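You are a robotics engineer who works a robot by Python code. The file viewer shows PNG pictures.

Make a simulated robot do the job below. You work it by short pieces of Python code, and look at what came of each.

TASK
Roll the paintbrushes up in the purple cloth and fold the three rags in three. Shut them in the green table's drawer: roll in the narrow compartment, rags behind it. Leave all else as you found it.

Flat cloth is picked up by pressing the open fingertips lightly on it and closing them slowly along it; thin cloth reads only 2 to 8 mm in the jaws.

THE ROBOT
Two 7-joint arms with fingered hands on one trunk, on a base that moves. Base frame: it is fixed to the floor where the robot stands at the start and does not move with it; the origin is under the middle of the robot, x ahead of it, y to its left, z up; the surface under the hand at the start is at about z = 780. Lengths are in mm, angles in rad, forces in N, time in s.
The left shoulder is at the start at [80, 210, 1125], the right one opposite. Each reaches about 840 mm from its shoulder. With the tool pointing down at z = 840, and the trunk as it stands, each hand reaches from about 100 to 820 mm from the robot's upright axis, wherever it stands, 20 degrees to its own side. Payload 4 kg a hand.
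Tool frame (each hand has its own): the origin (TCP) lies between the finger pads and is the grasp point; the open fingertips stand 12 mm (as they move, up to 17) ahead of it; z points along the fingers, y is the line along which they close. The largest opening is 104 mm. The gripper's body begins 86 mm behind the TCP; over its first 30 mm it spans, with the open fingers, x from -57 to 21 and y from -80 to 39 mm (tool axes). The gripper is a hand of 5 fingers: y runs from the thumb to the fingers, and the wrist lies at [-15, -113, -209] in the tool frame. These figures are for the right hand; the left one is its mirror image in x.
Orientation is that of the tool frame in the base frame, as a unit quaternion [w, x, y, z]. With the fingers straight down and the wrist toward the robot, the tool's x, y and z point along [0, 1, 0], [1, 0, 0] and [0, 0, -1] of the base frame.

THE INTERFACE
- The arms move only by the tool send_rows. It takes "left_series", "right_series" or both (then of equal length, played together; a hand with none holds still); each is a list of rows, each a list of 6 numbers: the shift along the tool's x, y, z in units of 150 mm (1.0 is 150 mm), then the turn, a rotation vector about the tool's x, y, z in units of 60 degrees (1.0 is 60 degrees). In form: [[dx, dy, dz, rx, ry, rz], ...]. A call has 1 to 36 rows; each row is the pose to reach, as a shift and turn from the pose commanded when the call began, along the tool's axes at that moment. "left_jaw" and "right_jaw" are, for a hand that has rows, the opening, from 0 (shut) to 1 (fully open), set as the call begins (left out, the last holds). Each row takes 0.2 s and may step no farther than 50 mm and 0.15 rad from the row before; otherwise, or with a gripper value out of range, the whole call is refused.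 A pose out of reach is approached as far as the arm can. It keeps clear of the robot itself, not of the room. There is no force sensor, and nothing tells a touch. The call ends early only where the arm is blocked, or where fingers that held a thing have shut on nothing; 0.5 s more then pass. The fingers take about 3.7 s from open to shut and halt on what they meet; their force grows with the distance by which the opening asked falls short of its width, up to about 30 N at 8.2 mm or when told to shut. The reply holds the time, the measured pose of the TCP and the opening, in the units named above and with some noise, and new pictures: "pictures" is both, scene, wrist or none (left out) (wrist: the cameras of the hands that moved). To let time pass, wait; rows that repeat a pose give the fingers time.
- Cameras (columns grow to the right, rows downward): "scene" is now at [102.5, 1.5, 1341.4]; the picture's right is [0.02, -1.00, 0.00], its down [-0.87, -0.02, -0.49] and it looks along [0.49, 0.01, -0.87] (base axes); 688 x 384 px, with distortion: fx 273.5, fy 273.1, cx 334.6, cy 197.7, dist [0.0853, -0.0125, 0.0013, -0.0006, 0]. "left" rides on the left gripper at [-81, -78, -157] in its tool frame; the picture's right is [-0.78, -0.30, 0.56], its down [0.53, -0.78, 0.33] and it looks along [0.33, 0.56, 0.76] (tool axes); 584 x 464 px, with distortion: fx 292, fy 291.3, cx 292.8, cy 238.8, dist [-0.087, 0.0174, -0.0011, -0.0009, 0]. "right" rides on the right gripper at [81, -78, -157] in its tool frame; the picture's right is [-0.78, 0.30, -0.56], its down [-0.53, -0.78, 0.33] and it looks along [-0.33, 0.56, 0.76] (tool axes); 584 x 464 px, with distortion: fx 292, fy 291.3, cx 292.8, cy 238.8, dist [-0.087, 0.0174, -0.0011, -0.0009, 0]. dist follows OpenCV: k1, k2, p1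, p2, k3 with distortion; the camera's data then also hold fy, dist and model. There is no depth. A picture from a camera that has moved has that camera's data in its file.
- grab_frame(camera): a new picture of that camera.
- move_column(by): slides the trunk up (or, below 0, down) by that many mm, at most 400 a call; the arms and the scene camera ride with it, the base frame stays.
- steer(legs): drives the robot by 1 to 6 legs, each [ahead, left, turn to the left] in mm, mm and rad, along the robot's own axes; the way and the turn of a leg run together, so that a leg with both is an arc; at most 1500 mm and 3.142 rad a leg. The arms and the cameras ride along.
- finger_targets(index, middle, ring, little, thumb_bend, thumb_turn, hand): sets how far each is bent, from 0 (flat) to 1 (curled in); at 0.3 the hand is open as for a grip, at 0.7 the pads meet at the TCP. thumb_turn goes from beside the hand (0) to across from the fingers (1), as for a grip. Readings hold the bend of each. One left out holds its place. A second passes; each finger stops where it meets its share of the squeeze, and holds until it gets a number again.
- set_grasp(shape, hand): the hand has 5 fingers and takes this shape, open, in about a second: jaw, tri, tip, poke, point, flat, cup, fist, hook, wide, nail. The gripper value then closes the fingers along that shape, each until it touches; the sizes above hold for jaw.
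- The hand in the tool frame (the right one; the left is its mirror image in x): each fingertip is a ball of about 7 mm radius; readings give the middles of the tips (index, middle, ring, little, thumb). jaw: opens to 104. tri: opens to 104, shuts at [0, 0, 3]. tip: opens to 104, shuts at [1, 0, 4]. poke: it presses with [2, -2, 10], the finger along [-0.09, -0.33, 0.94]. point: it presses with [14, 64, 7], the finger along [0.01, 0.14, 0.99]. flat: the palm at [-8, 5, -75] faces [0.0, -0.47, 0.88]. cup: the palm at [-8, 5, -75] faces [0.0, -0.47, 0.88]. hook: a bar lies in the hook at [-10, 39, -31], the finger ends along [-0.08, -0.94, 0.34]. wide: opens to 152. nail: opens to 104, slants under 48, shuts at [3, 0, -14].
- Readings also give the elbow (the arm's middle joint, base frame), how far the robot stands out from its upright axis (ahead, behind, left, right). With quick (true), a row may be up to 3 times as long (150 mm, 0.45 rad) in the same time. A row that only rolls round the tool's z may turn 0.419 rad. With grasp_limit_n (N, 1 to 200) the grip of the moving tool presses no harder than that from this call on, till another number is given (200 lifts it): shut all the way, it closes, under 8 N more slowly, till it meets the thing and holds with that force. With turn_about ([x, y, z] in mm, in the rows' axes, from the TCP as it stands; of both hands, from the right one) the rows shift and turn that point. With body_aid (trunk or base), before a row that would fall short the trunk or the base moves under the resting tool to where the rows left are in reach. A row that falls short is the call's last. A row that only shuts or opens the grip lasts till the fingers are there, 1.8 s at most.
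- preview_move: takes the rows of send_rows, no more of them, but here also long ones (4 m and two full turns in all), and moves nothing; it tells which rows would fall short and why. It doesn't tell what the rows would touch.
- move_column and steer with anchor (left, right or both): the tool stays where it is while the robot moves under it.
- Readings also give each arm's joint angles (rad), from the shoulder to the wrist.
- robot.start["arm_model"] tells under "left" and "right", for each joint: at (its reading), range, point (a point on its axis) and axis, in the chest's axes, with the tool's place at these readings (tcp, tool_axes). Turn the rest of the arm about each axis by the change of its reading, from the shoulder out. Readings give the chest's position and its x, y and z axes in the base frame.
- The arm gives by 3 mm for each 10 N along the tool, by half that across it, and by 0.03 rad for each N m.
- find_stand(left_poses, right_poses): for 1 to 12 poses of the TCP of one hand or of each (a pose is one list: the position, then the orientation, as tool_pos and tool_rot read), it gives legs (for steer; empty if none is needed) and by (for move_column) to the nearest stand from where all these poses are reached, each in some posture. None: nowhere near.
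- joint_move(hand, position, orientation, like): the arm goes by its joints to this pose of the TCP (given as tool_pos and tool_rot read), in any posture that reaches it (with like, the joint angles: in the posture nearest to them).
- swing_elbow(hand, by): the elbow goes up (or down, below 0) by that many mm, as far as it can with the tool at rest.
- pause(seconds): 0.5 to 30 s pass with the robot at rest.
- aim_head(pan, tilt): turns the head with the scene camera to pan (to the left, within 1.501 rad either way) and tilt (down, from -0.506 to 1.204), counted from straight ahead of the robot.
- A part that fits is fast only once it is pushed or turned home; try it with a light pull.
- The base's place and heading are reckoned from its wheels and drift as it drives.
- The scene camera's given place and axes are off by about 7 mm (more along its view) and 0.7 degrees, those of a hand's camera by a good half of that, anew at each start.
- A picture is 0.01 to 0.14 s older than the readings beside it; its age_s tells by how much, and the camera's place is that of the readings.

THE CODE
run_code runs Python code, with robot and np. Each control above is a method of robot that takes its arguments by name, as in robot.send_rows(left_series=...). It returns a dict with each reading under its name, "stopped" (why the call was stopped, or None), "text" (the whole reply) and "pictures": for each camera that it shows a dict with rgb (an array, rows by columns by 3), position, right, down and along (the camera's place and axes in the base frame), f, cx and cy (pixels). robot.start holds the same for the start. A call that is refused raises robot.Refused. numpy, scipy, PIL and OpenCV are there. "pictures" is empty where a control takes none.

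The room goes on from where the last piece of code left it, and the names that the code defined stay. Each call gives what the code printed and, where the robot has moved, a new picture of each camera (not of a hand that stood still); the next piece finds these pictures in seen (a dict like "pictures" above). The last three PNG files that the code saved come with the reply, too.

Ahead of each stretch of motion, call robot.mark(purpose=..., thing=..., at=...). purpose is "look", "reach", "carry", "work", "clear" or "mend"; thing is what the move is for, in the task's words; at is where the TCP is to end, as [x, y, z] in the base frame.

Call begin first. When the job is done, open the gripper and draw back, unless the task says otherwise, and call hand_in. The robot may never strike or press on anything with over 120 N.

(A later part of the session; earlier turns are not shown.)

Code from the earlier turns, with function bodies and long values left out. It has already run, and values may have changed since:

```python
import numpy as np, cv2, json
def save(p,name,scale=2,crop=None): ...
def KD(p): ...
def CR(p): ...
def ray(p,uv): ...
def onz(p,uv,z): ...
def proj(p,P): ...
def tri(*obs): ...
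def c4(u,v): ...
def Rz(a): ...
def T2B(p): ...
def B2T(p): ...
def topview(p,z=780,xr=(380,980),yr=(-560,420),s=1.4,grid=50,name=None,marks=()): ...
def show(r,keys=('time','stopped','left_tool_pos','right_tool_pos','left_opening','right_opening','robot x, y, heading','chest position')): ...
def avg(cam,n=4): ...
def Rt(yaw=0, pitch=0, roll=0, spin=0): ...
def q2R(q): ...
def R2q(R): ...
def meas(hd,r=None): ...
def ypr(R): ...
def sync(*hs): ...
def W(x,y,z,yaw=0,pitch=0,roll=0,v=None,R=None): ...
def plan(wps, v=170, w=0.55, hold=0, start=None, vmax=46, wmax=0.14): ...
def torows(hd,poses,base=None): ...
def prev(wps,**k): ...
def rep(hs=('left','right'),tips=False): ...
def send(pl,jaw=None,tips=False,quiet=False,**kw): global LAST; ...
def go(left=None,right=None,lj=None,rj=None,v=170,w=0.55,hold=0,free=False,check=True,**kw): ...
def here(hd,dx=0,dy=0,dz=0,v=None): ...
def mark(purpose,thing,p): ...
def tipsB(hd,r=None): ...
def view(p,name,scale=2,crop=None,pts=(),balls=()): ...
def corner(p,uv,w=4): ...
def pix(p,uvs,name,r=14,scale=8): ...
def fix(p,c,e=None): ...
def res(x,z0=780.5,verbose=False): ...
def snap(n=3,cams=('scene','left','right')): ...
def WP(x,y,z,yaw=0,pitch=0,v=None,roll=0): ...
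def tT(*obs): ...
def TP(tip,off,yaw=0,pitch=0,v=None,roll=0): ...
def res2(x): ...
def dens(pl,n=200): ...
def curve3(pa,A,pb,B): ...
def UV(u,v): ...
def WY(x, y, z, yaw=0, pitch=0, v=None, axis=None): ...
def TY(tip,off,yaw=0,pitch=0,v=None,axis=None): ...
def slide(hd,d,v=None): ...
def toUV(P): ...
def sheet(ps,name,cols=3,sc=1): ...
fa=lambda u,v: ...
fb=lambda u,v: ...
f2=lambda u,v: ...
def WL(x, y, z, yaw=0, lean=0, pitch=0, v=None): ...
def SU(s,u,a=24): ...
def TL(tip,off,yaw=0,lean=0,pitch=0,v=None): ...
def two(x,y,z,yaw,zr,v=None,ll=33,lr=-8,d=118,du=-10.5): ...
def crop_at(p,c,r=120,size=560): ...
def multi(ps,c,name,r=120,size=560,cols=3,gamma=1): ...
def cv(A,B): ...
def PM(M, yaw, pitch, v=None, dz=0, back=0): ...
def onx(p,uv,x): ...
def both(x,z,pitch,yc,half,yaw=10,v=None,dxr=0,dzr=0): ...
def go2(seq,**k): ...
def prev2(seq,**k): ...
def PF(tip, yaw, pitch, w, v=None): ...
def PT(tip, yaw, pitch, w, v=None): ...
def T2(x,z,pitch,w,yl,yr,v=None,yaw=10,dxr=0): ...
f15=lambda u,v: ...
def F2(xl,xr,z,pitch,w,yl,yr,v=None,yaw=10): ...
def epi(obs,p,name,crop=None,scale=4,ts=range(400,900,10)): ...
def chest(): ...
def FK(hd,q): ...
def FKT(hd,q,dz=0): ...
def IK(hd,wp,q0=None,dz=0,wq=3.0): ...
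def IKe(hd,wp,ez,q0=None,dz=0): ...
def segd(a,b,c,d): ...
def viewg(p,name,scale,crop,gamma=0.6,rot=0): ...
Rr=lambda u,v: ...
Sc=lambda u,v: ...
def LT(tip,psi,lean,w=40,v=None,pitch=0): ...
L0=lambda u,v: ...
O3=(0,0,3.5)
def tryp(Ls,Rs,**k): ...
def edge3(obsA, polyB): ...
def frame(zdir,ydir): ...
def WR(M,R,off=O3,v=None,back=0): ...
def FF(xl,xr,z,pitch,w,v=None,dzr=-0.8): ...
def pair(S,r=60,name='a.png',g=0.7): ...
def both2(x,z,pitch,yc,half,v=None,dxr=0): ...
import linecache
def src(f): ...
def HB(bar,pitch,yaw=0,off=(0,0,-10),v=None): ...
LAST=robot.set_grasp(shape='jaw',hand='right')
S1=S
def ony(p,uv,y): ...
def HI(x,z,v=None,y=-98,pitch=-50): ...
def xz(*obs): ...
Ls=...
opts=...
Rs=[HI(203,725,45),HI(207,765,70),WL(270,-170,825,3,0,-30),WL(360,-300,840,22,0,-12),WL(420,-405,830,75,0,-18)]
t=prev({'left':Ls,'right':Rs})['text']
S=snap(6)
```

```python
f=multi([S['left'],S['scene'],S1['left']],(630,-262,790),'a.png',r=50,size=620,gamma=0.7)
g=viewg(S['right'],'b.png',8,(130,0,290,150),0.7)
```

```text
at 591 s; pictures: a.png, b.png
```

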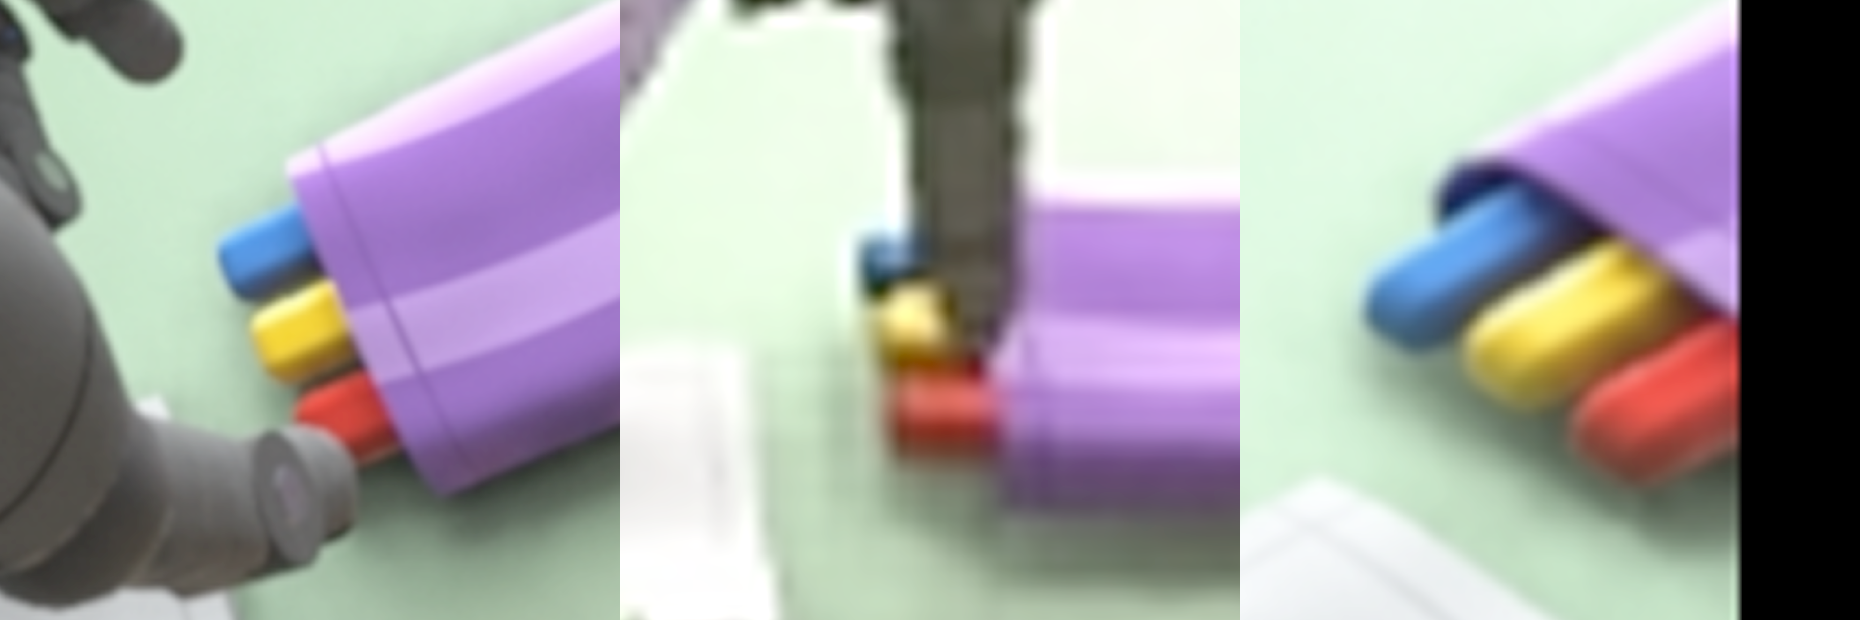

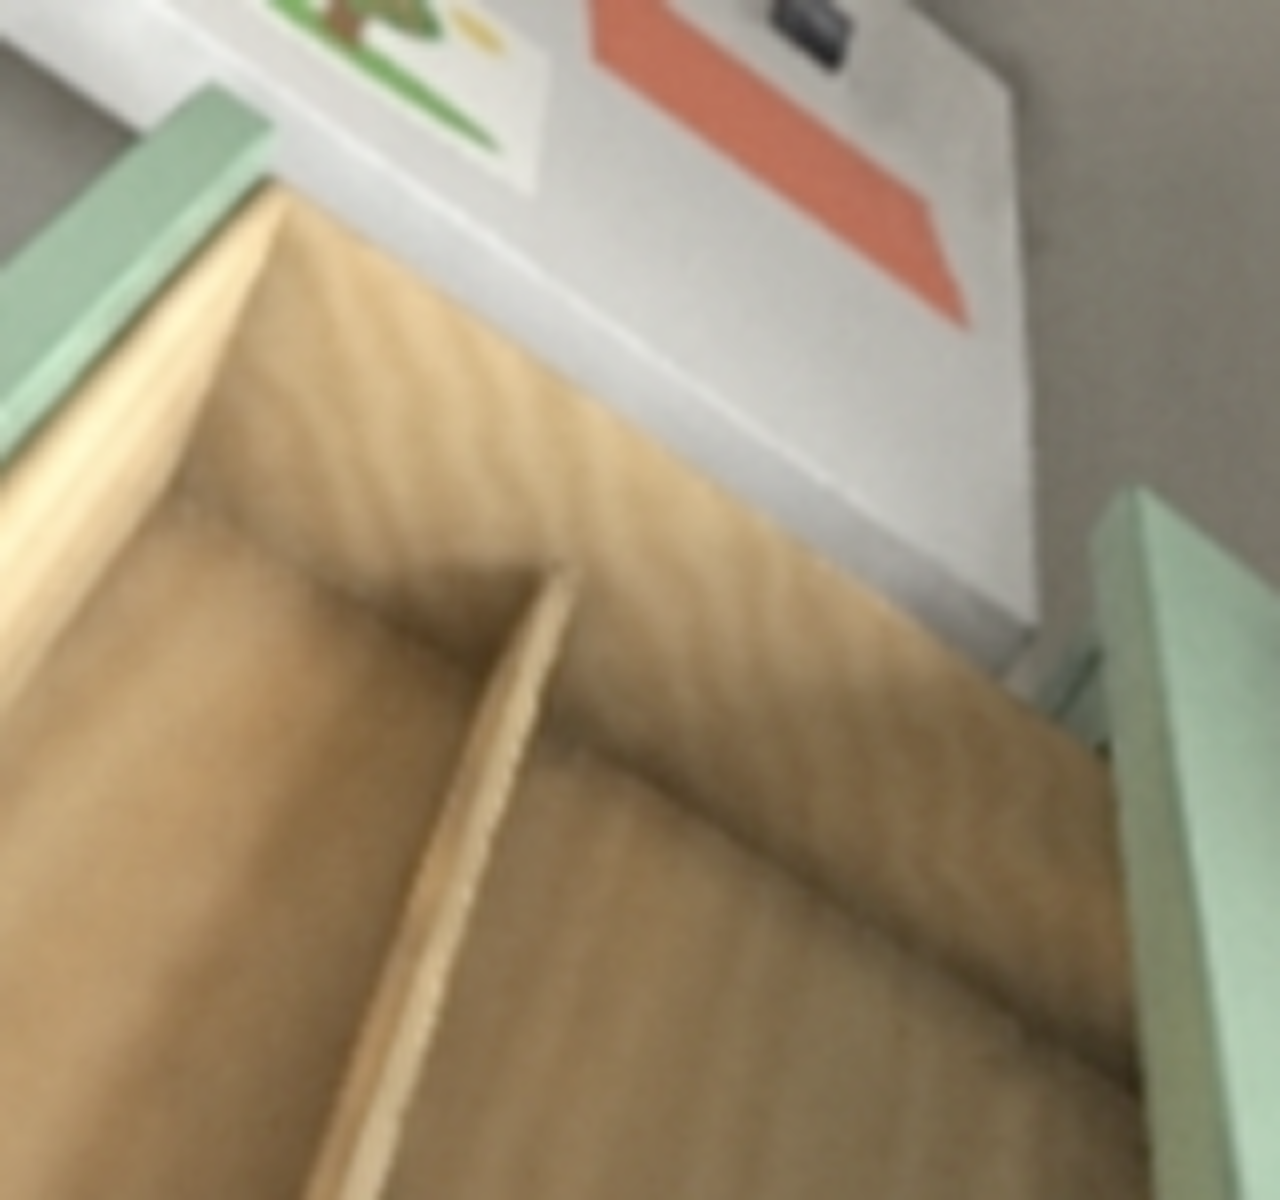

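```python
print('blue end',tT(f(233,272),f(1395,322)),tT(f(233,272),f(868,262),f(1395,322)))
print('yellow end',tT(f(268,352),f(1498,378)),tT(f(268,352),f(880,336),f(1498,378)))
print('red end',tT(f(892,416),f(1610,448)))
for z in (788,790,792):
    print(z,[B2T(onz(*f(*uv),z)).round(1).tolist() for uv in [(233,272),(268,352),(315,433),(298,206),(385,455),(443,495),(287,165)]])
print('cloth edge top',[B2T(onz(*f(*uv),800)).round(1).tolist() for uv in [(310,225),(345,305),(385,385)]])
sc=S['scene']; rt=S['right']
for z in (660,663,666):
    print(z,'floor corner front-left',B2T(onz(rt,g(170,490),z)).round(1),'div foot left',B2T(onz(rt,g(485,685),z)).round(1),'wall foot',B2T(onz(rt,g(1000,1005),z)).round(1))
print('div top left',B2T(onz(rt,g(565,568),708)).round(1),'div top right',B2T(onz(rt,(123,326),708)).round(1))
print('panel top corners',B2T(onz(rt,g(213,84),752)).round(1),B2T(onz(rt,g(274,125),752)).round(1),'inner',[B2T(onz(rt,g(290,205),z)).round(1) for z in (745,740,735)])
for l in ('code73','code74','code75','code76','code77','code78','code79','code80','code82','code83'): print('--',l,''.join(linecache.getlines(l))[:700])
```

```text
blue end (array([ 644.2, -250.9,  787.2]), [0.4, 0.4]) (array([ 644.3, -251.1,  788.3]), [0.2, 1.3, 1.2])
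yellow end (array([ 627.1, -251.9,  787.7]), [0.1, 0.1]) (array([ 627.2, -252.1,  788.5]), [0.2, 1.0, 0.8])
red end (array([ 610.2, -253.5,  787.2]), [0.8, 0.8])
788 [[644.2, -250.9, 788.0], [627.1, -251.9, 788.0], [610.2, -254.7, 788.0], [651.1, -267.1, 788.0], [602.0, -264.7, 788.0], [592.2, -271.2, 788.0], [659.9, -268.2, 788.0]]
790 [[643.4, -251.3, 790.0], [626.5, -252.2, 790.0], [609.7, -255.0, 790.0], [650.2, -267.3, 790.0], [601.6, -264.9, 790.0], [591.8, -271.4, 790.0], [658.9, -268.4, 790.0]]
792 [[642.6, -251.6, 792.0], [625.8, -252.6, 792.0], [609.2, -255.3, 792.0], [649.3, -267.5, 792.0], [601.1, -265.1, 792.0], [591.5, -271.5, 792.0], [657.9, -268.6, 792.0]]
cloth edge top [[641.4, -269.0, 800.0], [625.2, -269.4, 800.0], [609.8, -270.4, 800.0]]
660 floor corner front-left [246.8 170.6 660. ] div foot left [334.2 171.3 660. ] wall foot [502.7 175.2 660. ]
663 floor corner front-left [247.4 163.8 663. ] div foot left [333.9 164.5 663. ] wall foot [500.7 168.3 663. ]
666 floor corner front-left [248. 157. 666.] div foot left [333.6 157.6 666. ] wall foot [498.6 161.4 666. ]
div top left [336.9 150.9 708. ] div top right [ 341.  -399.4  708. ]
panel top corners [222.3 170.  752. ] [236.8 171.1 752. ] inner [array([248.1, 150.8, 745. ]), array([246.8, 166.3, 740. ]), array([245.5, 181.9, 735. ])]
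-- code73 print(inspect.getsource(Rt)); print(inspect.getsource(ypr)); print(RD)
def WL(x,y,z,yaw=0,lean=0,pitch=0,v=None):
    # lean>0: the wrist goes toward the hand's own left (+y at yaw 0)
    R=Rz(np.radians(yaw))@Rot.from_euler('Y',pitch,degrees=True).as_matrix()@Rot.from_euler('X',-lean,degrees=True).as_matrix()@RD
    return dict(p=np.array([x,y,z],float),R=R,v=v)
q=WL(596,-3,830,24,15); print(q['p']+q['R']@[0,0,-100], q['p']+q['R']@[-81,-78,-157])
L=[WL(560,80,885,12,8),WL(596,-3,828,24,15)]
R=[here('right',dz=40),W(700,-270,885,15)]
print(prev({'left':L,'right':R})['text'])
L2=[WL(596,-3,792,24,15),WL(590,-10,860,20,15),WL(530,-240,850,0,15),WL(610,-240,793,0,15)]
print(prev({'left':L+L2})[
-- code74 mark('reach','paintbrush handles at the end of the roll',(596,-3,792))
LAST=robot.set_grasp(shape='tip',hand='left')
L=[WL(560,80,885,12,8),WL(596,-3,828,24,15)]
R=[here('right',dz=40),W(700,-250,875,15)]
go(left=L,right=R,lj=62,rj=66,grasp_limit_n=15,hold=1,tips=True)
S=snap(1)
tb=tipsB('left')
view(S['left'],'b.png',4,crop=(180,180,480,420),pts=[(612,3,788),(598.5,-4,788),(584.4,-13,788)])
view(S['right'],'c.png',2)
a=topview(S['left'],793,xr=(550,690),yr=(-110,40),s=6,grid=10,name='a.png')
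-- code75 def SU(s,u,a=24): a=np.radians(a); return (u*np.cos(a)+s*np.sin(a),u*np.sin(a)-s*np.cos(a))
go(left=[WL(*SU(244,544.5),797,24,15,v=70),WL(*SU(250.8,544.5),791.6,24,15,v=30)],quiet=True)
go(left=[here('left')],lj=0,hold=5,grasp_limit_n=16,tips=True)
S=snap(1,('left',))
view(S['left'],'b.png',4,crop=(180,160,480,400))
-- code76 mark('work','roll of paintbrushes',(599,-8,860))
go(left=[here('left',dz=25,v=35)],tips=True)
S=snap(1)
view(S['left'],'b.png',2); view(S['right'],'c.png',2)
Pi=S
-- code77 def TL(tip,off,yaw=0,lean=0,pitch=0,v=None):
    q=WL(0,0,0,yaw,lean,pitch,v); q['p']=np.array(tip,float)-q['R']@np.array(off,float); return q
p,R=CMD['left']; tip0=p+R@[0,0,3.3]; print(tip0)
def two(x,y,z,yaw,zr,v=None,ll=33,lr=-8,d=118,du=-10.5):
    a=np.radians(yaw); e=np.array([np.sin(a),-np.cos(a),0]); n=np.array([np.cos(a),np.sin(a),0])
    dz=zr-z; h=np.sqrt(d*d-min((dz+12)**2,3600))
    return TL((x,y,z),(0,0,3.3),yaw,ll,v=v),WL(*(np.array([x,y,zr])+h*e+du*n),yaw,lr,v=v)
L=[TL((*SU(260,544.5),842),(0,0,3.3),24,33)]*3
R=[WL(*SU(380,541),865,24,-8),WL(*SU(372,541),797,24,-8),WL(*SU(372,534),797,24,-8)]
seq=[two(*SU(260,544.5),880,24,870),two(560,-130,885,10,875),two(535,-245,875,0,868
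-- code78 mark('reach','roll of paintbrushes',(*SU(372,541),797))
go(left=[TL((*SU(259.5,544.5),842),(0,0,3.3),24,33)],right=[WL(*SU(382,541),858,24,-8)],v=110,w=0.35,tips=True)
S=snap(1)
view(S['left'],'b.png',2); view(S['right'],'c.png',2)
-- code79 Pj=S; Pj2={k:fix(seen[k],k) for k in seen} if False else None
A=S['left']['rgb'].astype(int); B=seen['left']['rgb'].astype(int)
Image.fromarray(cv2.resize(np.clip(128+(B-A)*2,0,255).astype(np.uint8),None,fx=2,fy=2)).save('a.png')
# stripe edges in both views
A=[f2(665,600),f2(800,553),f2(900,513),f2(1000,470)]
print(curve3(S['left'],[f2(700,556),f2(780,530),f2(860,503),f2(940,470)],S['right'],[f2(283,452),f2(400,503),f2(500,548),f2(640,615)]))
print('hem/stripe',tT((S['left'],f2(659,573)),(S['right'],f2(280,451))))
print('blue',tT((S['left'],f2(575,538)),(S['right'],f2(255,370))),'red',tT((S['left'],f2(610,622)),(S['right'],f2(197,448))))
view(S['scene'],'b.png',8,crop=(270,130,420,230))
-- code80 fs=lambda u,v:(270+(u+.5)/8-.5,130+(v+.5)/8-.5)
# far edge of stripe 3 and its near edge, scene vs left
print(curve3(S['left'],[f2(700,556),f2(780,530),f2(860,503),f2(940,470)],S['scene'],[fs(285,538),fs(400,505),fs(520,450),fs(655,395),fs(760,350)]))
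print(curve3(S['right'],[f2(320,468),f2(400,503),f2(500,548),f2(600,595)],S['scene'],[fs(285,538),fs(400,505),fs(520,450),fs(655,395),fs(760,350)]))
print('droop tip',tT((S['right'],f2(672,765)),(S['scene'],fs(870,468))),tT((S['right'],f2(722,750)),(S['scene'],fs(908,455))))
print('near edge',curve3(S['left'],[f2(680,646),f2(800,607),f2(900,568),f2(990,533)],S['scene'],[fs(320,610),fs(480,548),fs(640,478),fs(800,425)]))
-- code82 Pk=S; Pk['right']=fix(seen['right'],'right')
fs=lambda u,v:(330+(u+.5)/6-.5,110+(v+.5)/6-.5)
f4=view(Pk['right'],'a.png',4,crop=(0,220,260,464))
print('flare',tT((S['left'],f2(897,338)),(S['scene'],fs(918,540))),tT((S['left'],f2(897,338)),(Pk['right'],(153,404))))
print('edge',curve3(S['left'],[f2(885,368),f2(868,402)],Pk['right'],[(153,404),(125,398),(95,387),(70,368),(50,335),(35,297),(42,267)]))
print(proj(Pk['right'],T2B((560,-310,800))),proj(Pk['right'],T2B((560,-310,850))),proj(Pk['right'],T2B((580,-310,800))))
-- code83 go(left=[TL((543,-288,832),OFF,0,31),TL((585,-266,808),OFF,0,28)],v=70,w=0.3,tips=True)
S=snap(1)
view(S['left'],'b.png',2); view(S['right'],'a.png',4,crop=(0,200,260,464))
at 591 s; pictures: none, as the robot has not moved
```

```python
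OFF=(0,0,3.3)
mark('reach','roll of paintbrushes',(627,-259,792))
go(left=[TL((627.5,-257,803),OFF,2,15,v=70),TL((627,-259.3,789),OFF,2,15,v=28)],tips=True)
p,R=meas('left'); print(np.array(LAST['left_fingertips'])[[0,4]]@R.T+p)
S=snap(3,('left',))
f=multi([S['left']],(630,-262,790),'a.png',r=55,size=900,cols=1,gamma=0.7)
```

```text
t=592.0 
  left pos [ 627.8 -258.6  791.1] ypr [  2.1   0.  -14.8] err [ 0.9 -0.1 -1.1] open 61.2 q [-0.55, 1.02, 0.0, 0.49, -0.22, -0.85, 0.76] elbow [252. -37. 989.]
    tips [[-0.2, 37.0, 4.2], [7.9, -4.8, -47.6], [25.5, -7.3, -55.6], [35.3, -7.2, -61.8], [-0.2, -39.3, 3.3]] bend [0.46, 0.93, 0.95, 0.96, 0.47, 1.0]
[[ 664.9 -258.5  787.1]
 [ 588.6 -261.1  788. ]]
at 592 s; pictures: scene, left, a.png
```

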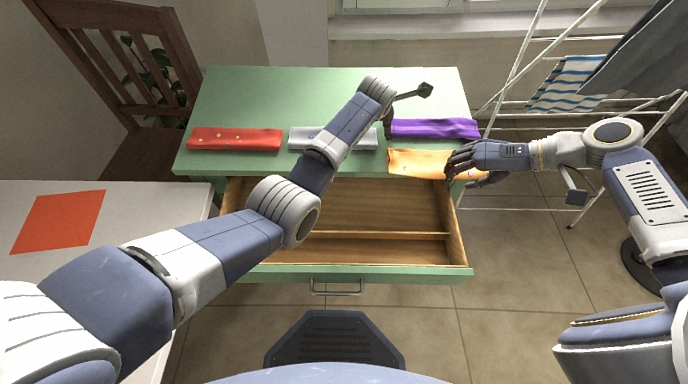

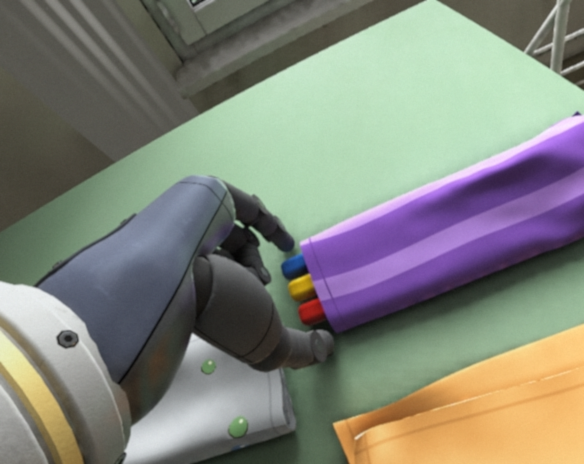

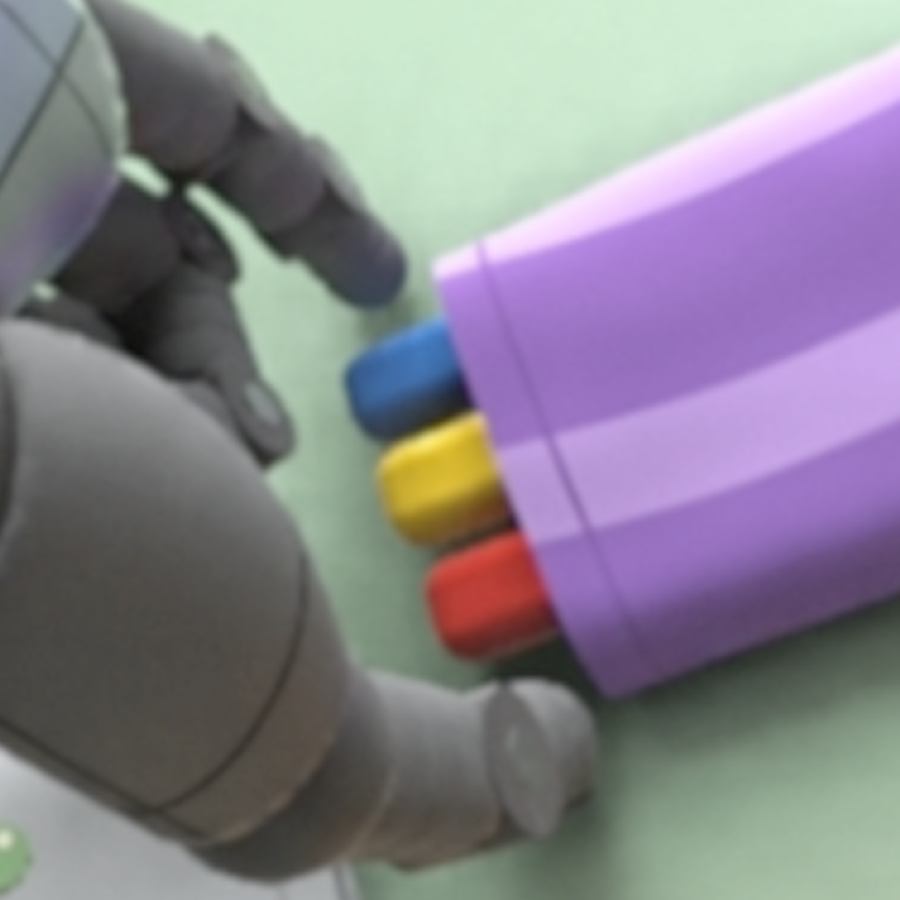

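```python
go(left=[here('left',-0.5,-0.5,0.9)],lj=0,hold=5,grasp_limit_n=16,tips=True)
if 38<LAST['left_opening']<48:
    mark('carry','roll of paintbrushes',(291,0,690))
    go(left=[here('left',0,2,22,v=35),TL((627,-248,845),OFF,2,27,v=45)],w=0.3,tips=True)
S=snap(3); S4=S
view(S['left'],'b.png'); view(S['scene'],'a.png',4,(300,40,540,220))
```

```text
t=593.7 
  left pos [ 627.1 -258.5  792. ] ypr [  2.    0.  -14.8] err [ 0.6  0.4 -1.1] open 43.7 q [-0.55, 1.02, 0.0, 0.5, -0.22, -0.85, 0.76] elbow [251. -37. 988.]
    tips [[1.3, 29.0, 3.7], [7.9, -4.4, -55.3], [24.8, -7.3, -62.3], [35.5, -6.8, -67.9], [-0.5, -30.7, 4.0]] bend [0.53, 0.98, 1.0, 1.0, 0.54, 1.0]
t=595.9 
  left pos [ 627.1 -246.3  846.2] ypr [  2.2   0.  -26.7] err [ 0.1  0.2 -1.7] open 44.1 q [-0.5, 0.91, 0.09, 0.81, -0.02, -0.94, 0.61] elbow [240. -20. 964.]
    tips [[-1.0, 28.5, 3.2], [8.3, -2.1, -59.5], [25.4, -4.1, -65.8], [36.7, -4.6, -69.4], [1.3, -31.4, 3.7]] bend [0.53, 1.0, 1.0, 1.0, 0.55, 1.0]
at 600 s; pictures: scene, left, b.png, a.png
```

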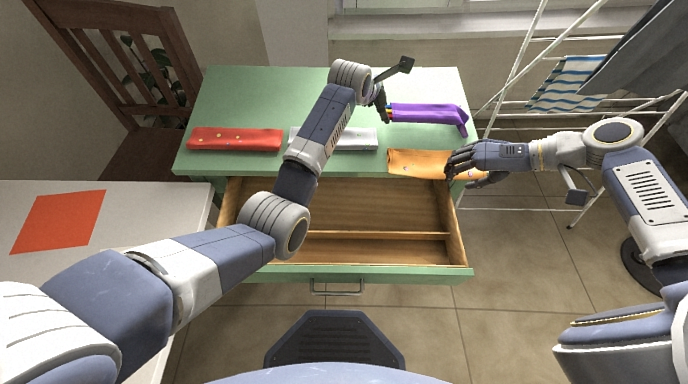

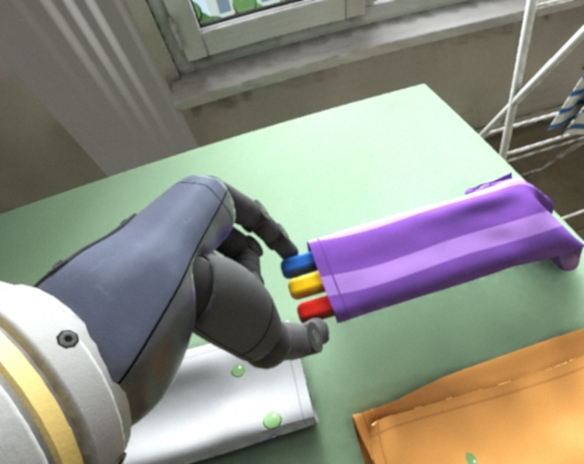

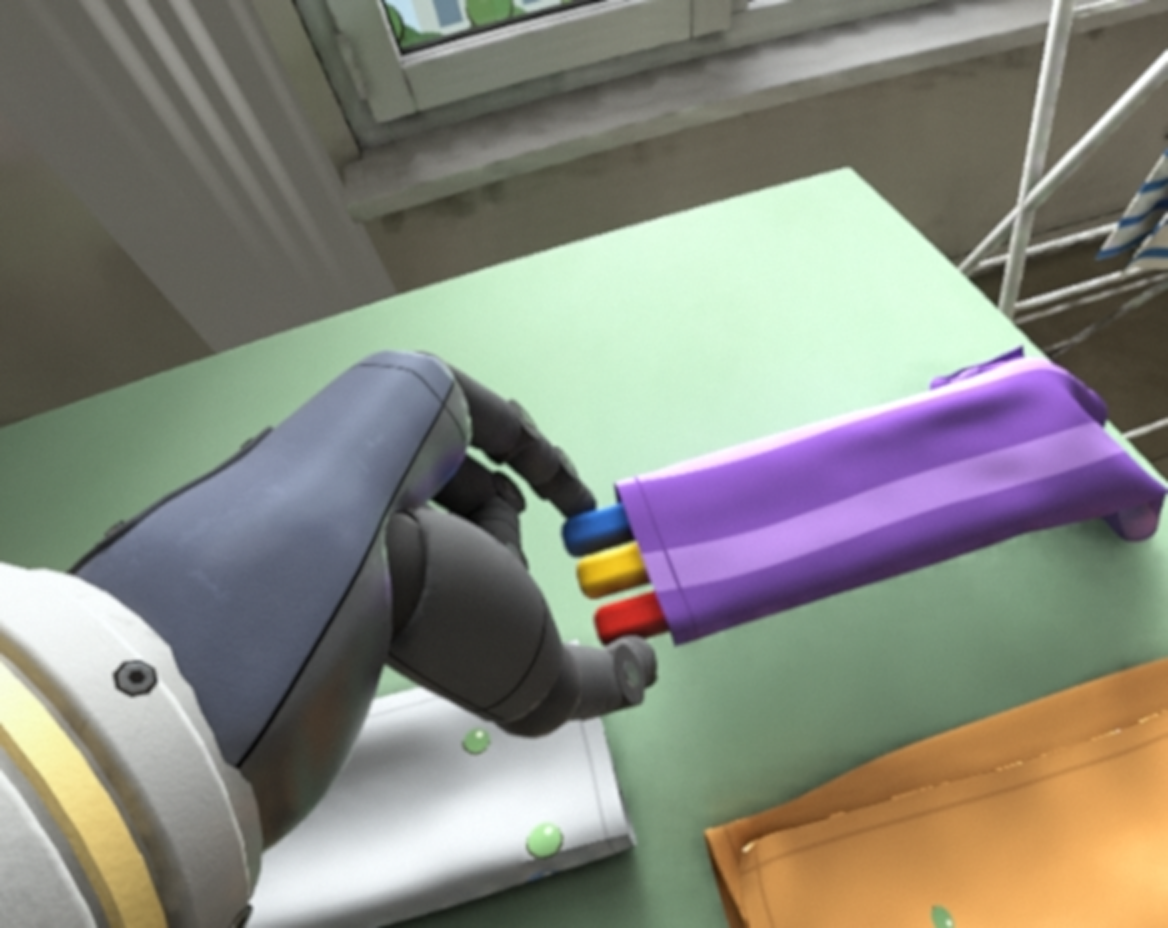

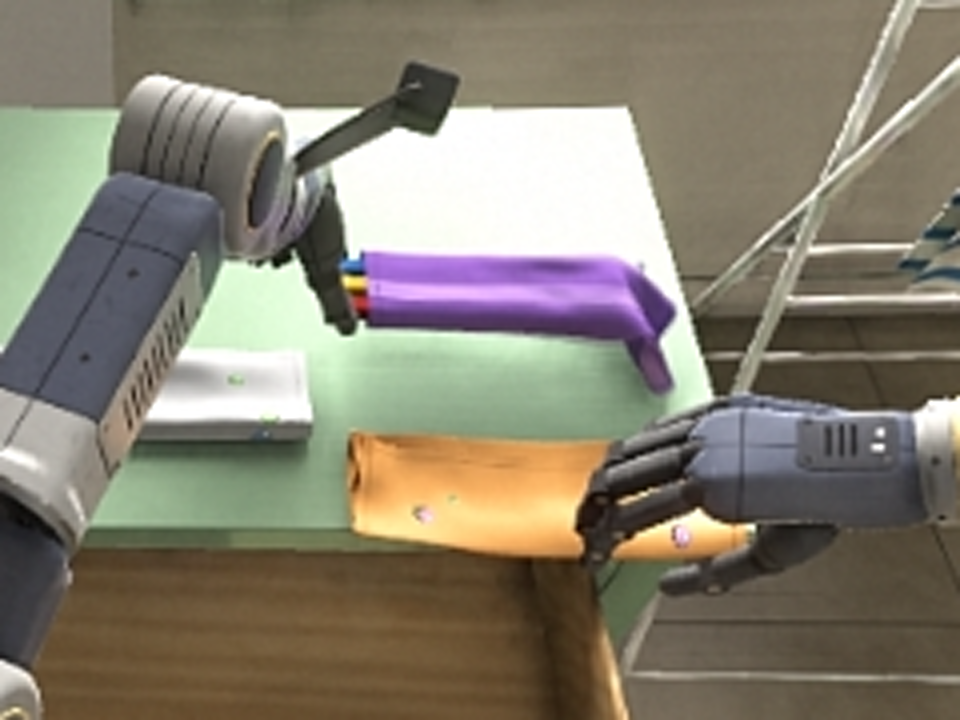

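```python
Ls=[TL((620,-205,885),OFF,2,29),TL((570,-70,890),OFF,1,29),TL((450,10,880),OFF,0,29),TL((300,12,835),OFF,0,29)]
t=prev({'left':Ls+[TL((291,10,690),OFF,0,26)]})['text']; print(t[:200])
assert t.startswith('every row')
go(left=Ls,v=115,w=0.3,tips=True)
S=snap(3); S5=S
view(S['left'],'b.png'); view(S['scene'],'a.png'); view(S['right'],'c.png')
```

```text
every row is in reach
left fingertips at the last pose, as now bent (base frame): [[303.0, 102.0, 689.0], [264.0, 127.0, 741.0], [256.0, 144.0, 740.0], [252.0, 156.0, 738.0], [246.0, 86.0, 689.0]]
t=607.4 
  left pos [300.2  13.7 837.3] ypr [  0.2  -0.2 -28.8] err [ 0.2  0.1 -0.6] open 44.1 q [-0.13, -0.4, 0.3, 2.29, 0.61, -1.26, 0.08] elbow [-90. 102. 895.]
    tips [[-0.4, 28.1, 4.3], [8.3, -2.1, -59.5], [25.4, -4.1, -65.8], [37.5, -4.7, -70.5], [0.4, -30.4, 3.1]] bend [0.53, 1.0, 1.0, 1.0, 0.55, 1.0]
at 612 s; pictures: scene, left, b.png, a.png, c.png
```

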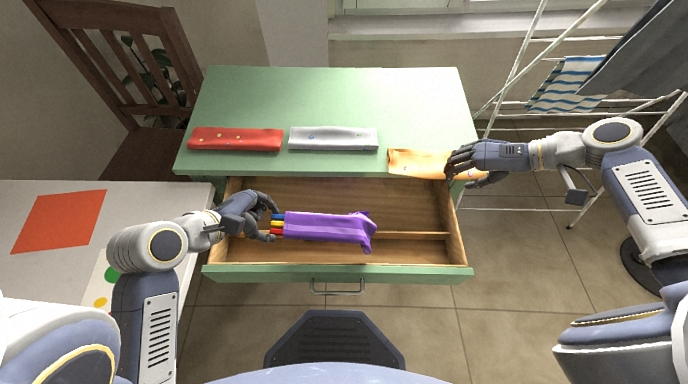

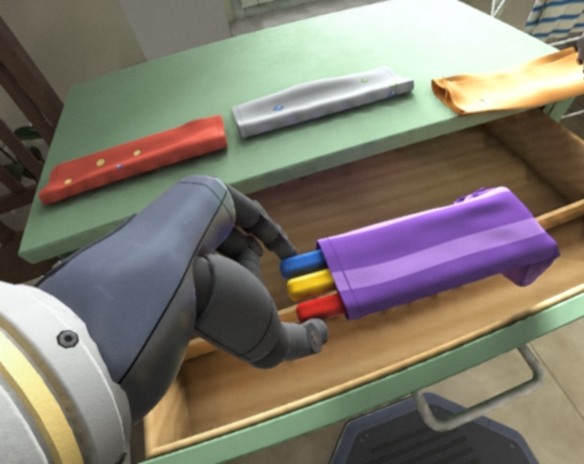

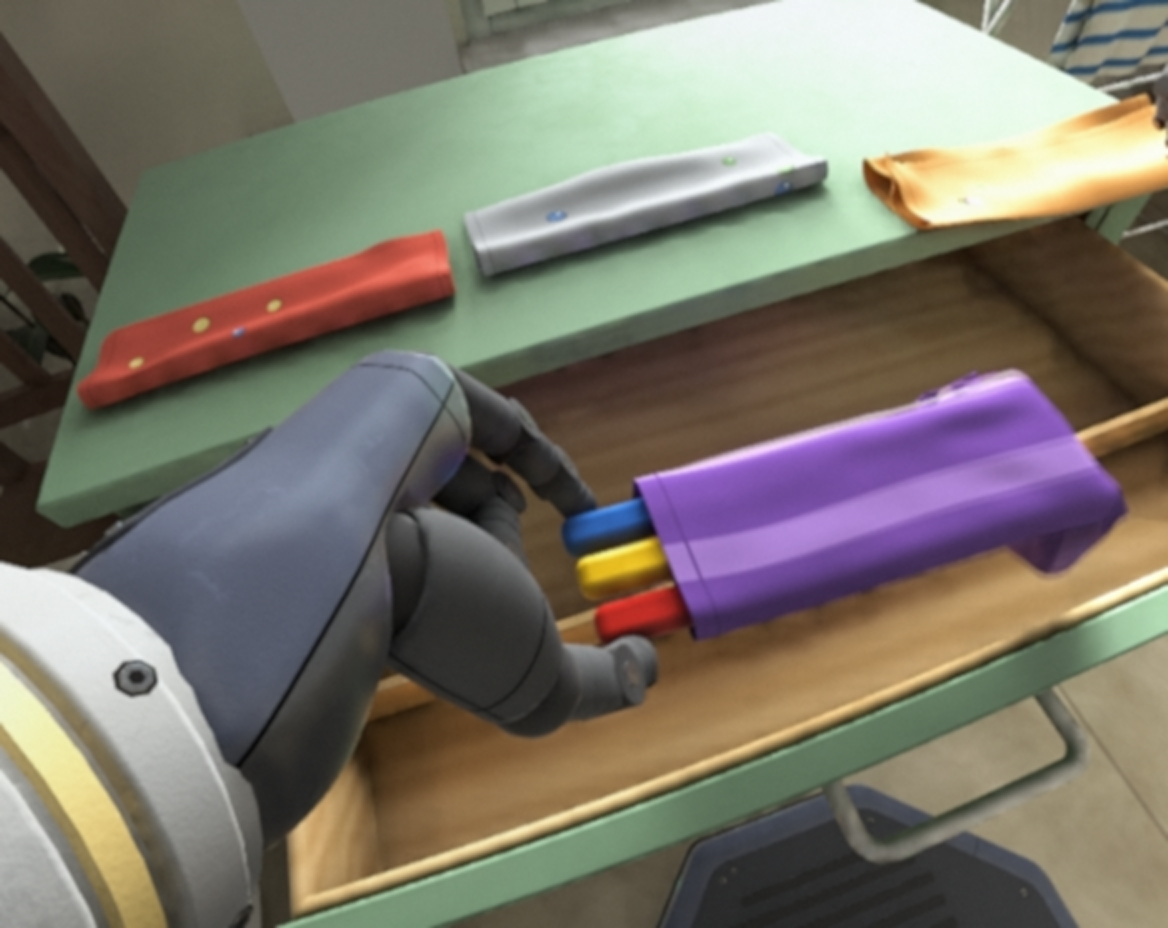

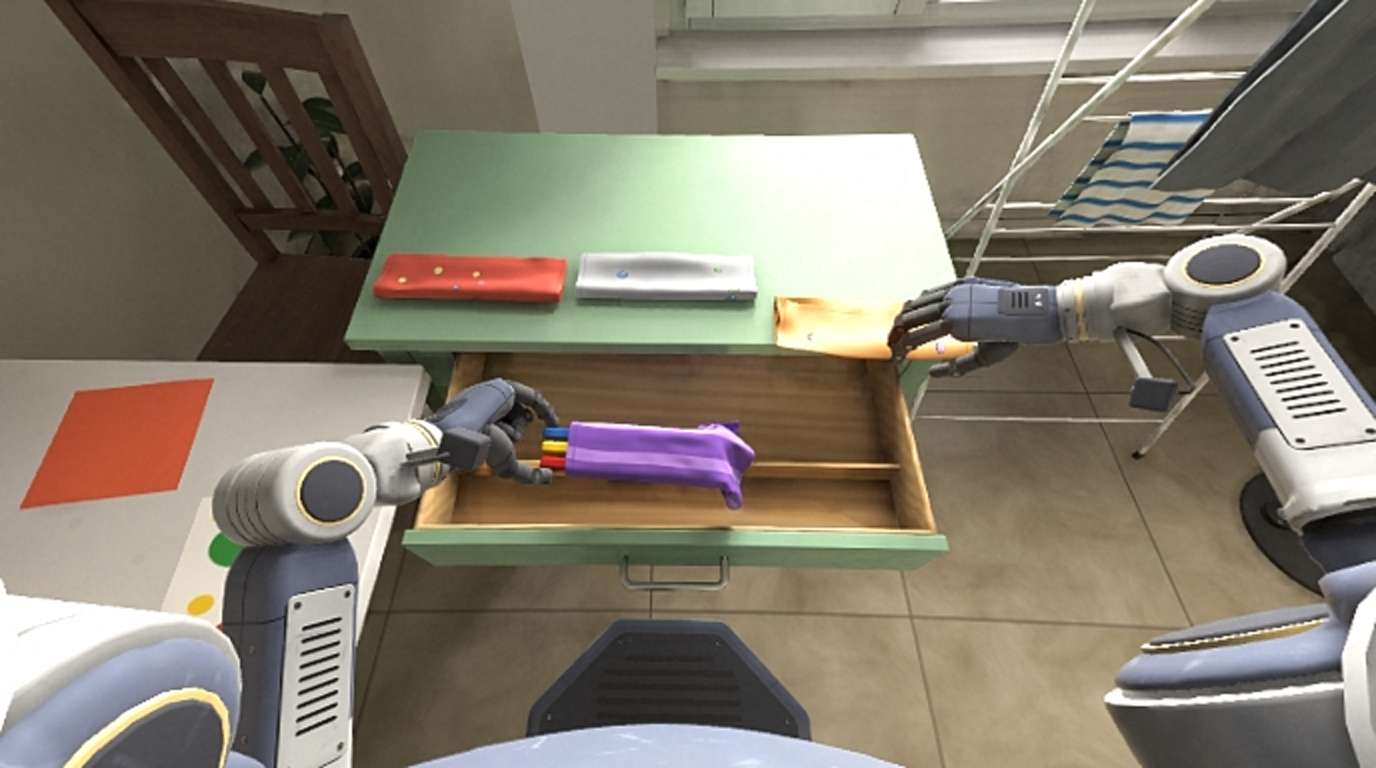

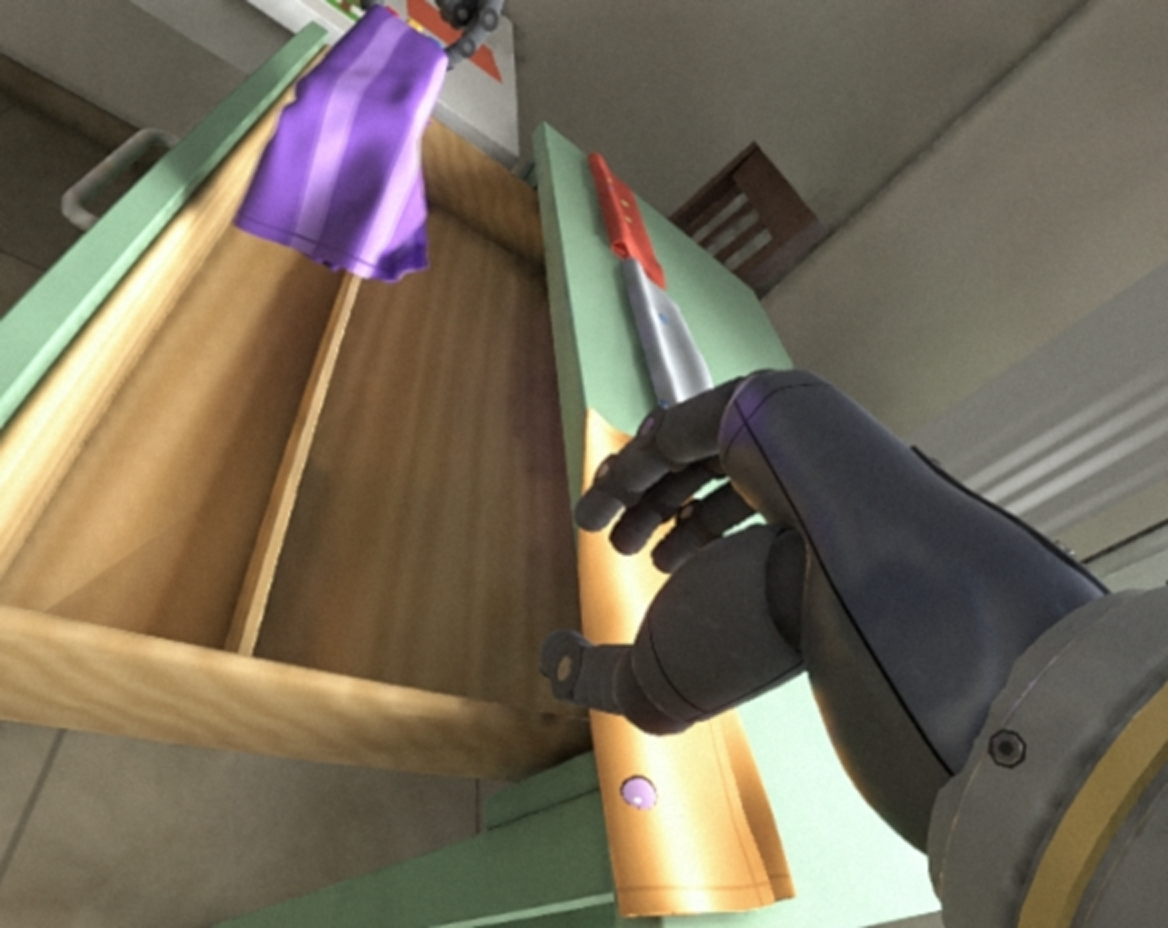

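```python
f=multi([S['left'],S['scene'],S['right']],(295,-150,800),'a.png',r=100,size=640,gamma=0.7)
g=viewg(S['scene'],'b.png',9,(205,180,385,265),0.7)
```

```text
at 612 s; pictures: a.png, b.png
```

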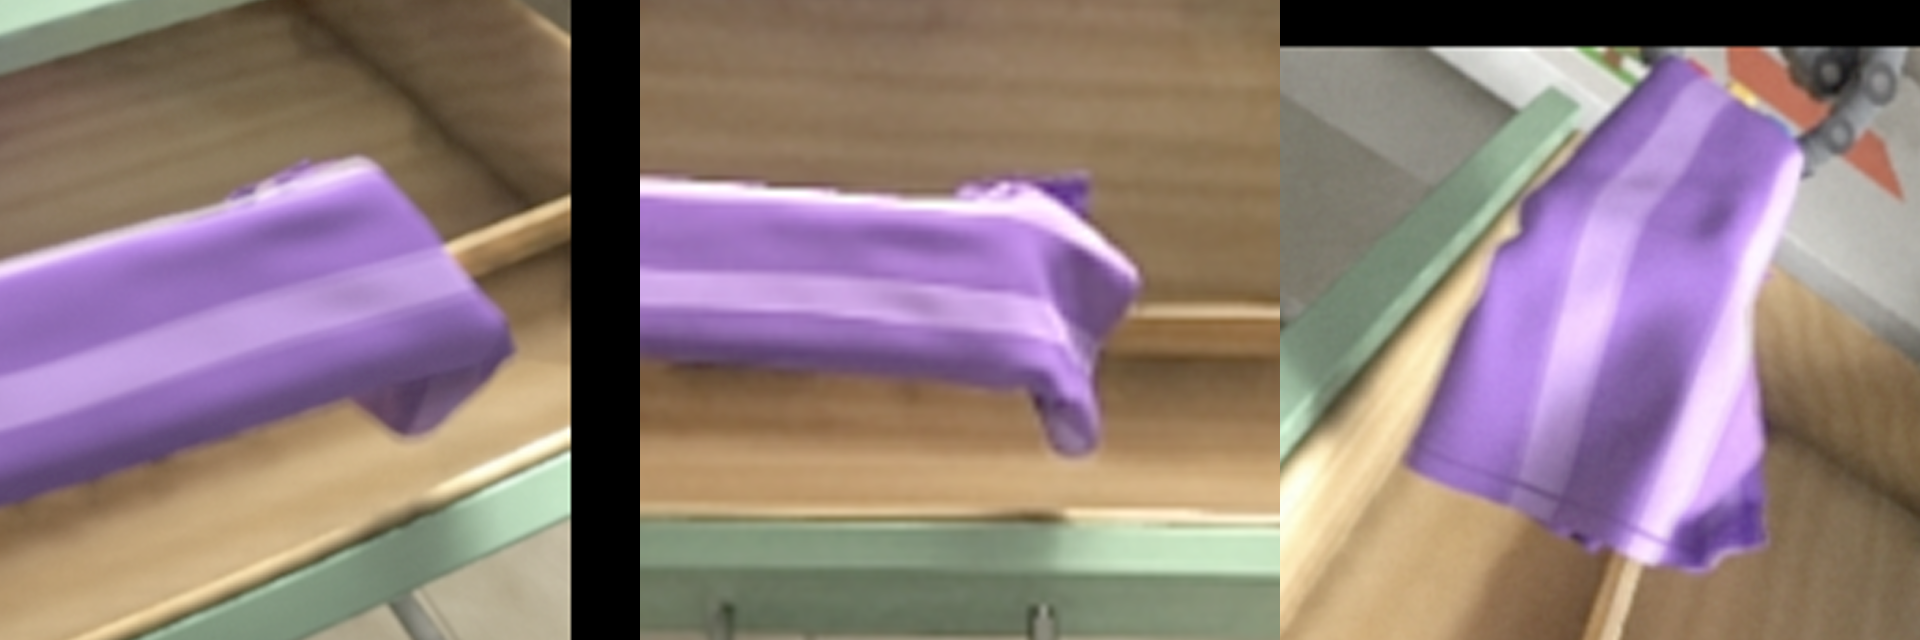

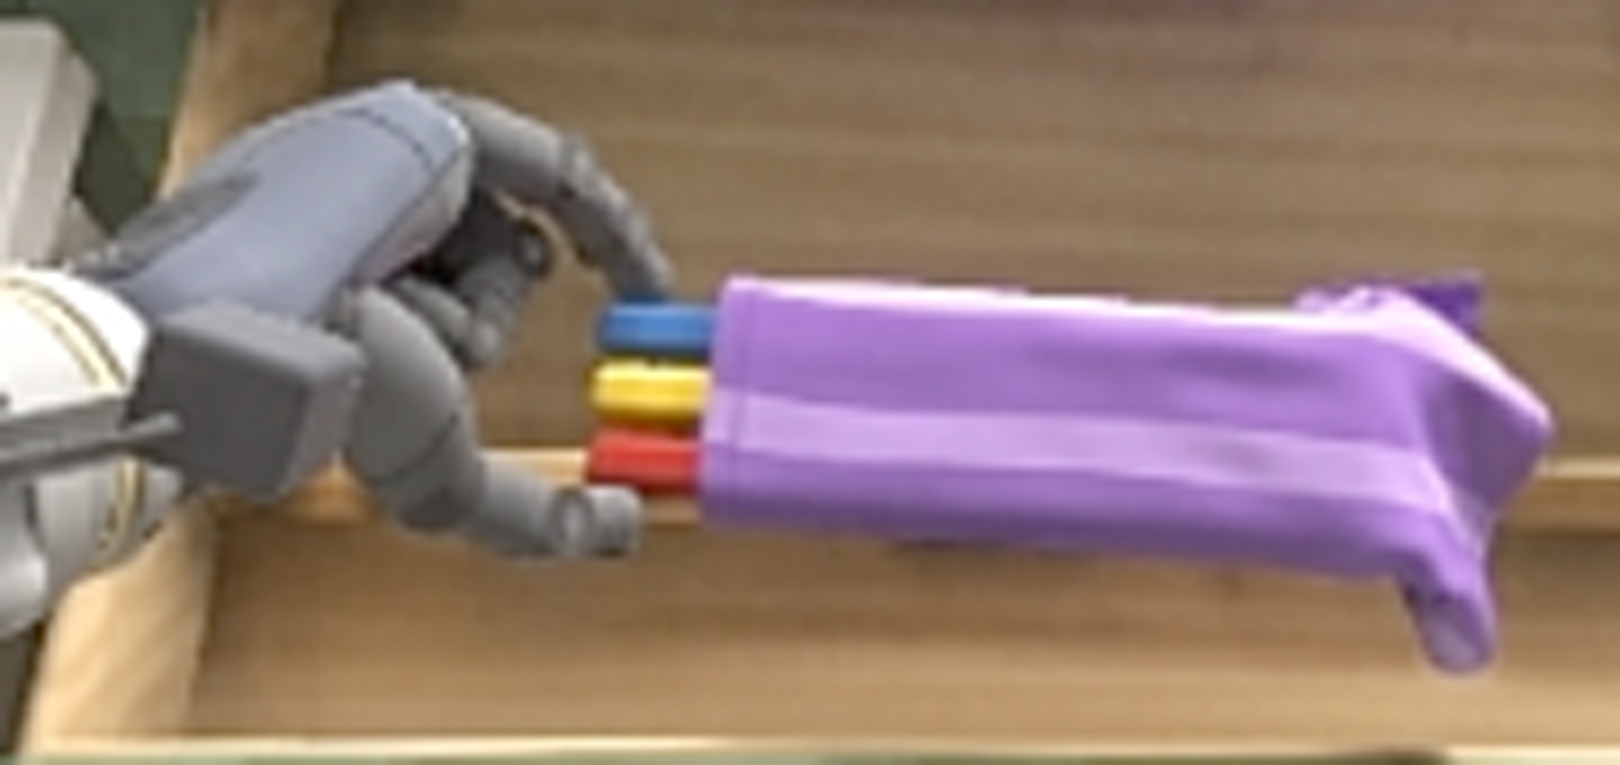

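```python
print('near corner',tT(f(410,433),f(1072,453),f(1406,463)))
print('far fold corner',tT(f(511,345),f(1138,285)),tT(f(511,345),f(1138,285),f(1668,563)))
print('tail corner',tT(f(307,162),f(1088,176)),tT(f(307,162),f(1088,176),f(1765,545)))
print('bend far',tT(f(362,162),f(1018,205)),'bend near',tT(f(352,398),f(1030,388)))
print('stripe far edge',edge3([f(20,376),f(150,335),f(300,285),f(400,260)],[f(560,268),f(640,271),f(850,280),f(1040,297)]))
print('hem L',tT((S['left'],(319,241)),(S['scene'],g(728,280))),tT((S['left'],(348,318)),(S['scene'],g(703,517))))
# hand outline on the plane of the finger's middle
p,R=meas('left'); sc=S['scene']
def ontool(pic,uv,xt):
    d=R.T@B2T(ray(pic,uv)[0]); o=R.T@(B2T(pic['position'])-p); return (o+d*(xt-o[0])/d[0]).round(1)
print('cam in tool',R.T@(B2T(sc['position'])-p))
for nm,uv in [('idx tip',(668,280)),('DIP',(635,205)),('PIP',(580,140)),('prox',(500,105)),('MCP',(410,83)),('th tip',(630,550)),('th IP',(560,558)),('th mid',(500,545)),('th MCP',(430,527)),('th base',(375,480)),('th base2',(345,420))]:
    print(nm,ontool(sc,g(*uv),0),ontool(sc,g(*uv),-6))
```

```text
near corner (array([ 265. , -191.8,  749.6]), [1.1, 0.6, 1.0])
far fold corner (array([ 286.8, -206.5,  804.1]), [20.7, 20.7]) (array([ 309.5, -220.8,  779.5]), [36.8, 10.5, 27.9])
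tail corner (array([ 358. , -198.4,  789.4]), [0.7, 0.7]) (array([ 359.6, -199.1,  788.1]), [1.6, 0.6, 1.6])
bend far (array([ 323.9, -168. ,  834.9]), [0.5, 0.5]) bend near (array([ 283.6, -176.5,  757.4]), [3.1, 3.1])
stripe far edge [(array([257. ,  -9.3, 926.2]), np.float64(39.4)), (array([261.3, -33.4, 914.6]), np.float64(24.8)), (array([272.1, -80.2, 887.5]), np.float64(6.3)), (array([249.2, -49.8, 939.3]), np.float64(3.0))]
hem L (array([328.6,  -9.3, 839.5]), [1.7, 1.7]) (array([271. ,  -8.2, 833.5]), [0.7, 0.7])
cam in tool [-378.5 -234.2 -409.9]
idx tip [ 0.  35.7 11. ] [-6.  31.4  4.3]
DIP [ 0.  49.7 -4.1] [ -6.   45.2 -10.6]
PIP [  0.   57.2 -25.8] [ -6.   52.6 -31.9]
prox [  0.   53.1 -52.6] [ -6.   48.5 -58.3]
MCP [  0.   44.8 -79.4] [ -6.   40.4 -84.7]
th tip [  0. -35.  10.] [ -6.  -38.1   3.4]
th IP [  0.  -44.1 -12.3] [ -6.  -47.1 -18.6]
th mid [  0.  -47.1 -31.1] [ -6.  -50.  -37.1]
th MCP [ -0.  -49.7 -51.7] [ -6.  -52.7 -57.4]
th base [  0.  -45.1 -68.6] [ -6.  -48.1 -74. ]
th base2 [  0.  -35.7 -79.3] [ -6.  -38.8 -84.5]
at 612 s; pictures: none, as the robot has not moved
```

```python
Ls=[TL((297,-12,812),OFF,0,29,2,v=60),TL((292,-28,778),OFF,-3.5,29,8,v=45)]
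t=prev({'left':Ls+[TL((292,-28,750),OFF,-3.5,29,8),TL((293,30,708),OFF,1,18,5)]})['text']; print(t[:100])
assert t.startswith('every row')
go(left=Ls,w=0.25,tips=True)
S=snap(1); S6=S
f=multi([S['left'],S['scene'],S['right']],(295,-170,740),'a.png',r=120,size=640,gamma=0.7)
```

```text
every row is in reach
left fingertips at the last pose, as now bent (base frame): [[298.0, 124.0, 70
t=615.8 
  left pos [292.6 -26.3 779.5] ypr [ -3.6   8.  -29.1] err [ 0.1  0.1 -1.4] open 43.7 q [-0.19, -0.36, 0.16, 2.13, 0.49, -1.23, 0.16] elbow [-79. 110. 890.]
    tips [[1.0, 28.3, 4.0], [8.3, -2.1, -59.5], [25.4, -4.1, -65.8], [37.5, -4.7, -70.5], [0.6, -31.2, 2.7]] bend [0.53, 1.0, 1.0, 1.0, 0.55, 1.0]
at 617 s; pictures: scene, left, a.png
```

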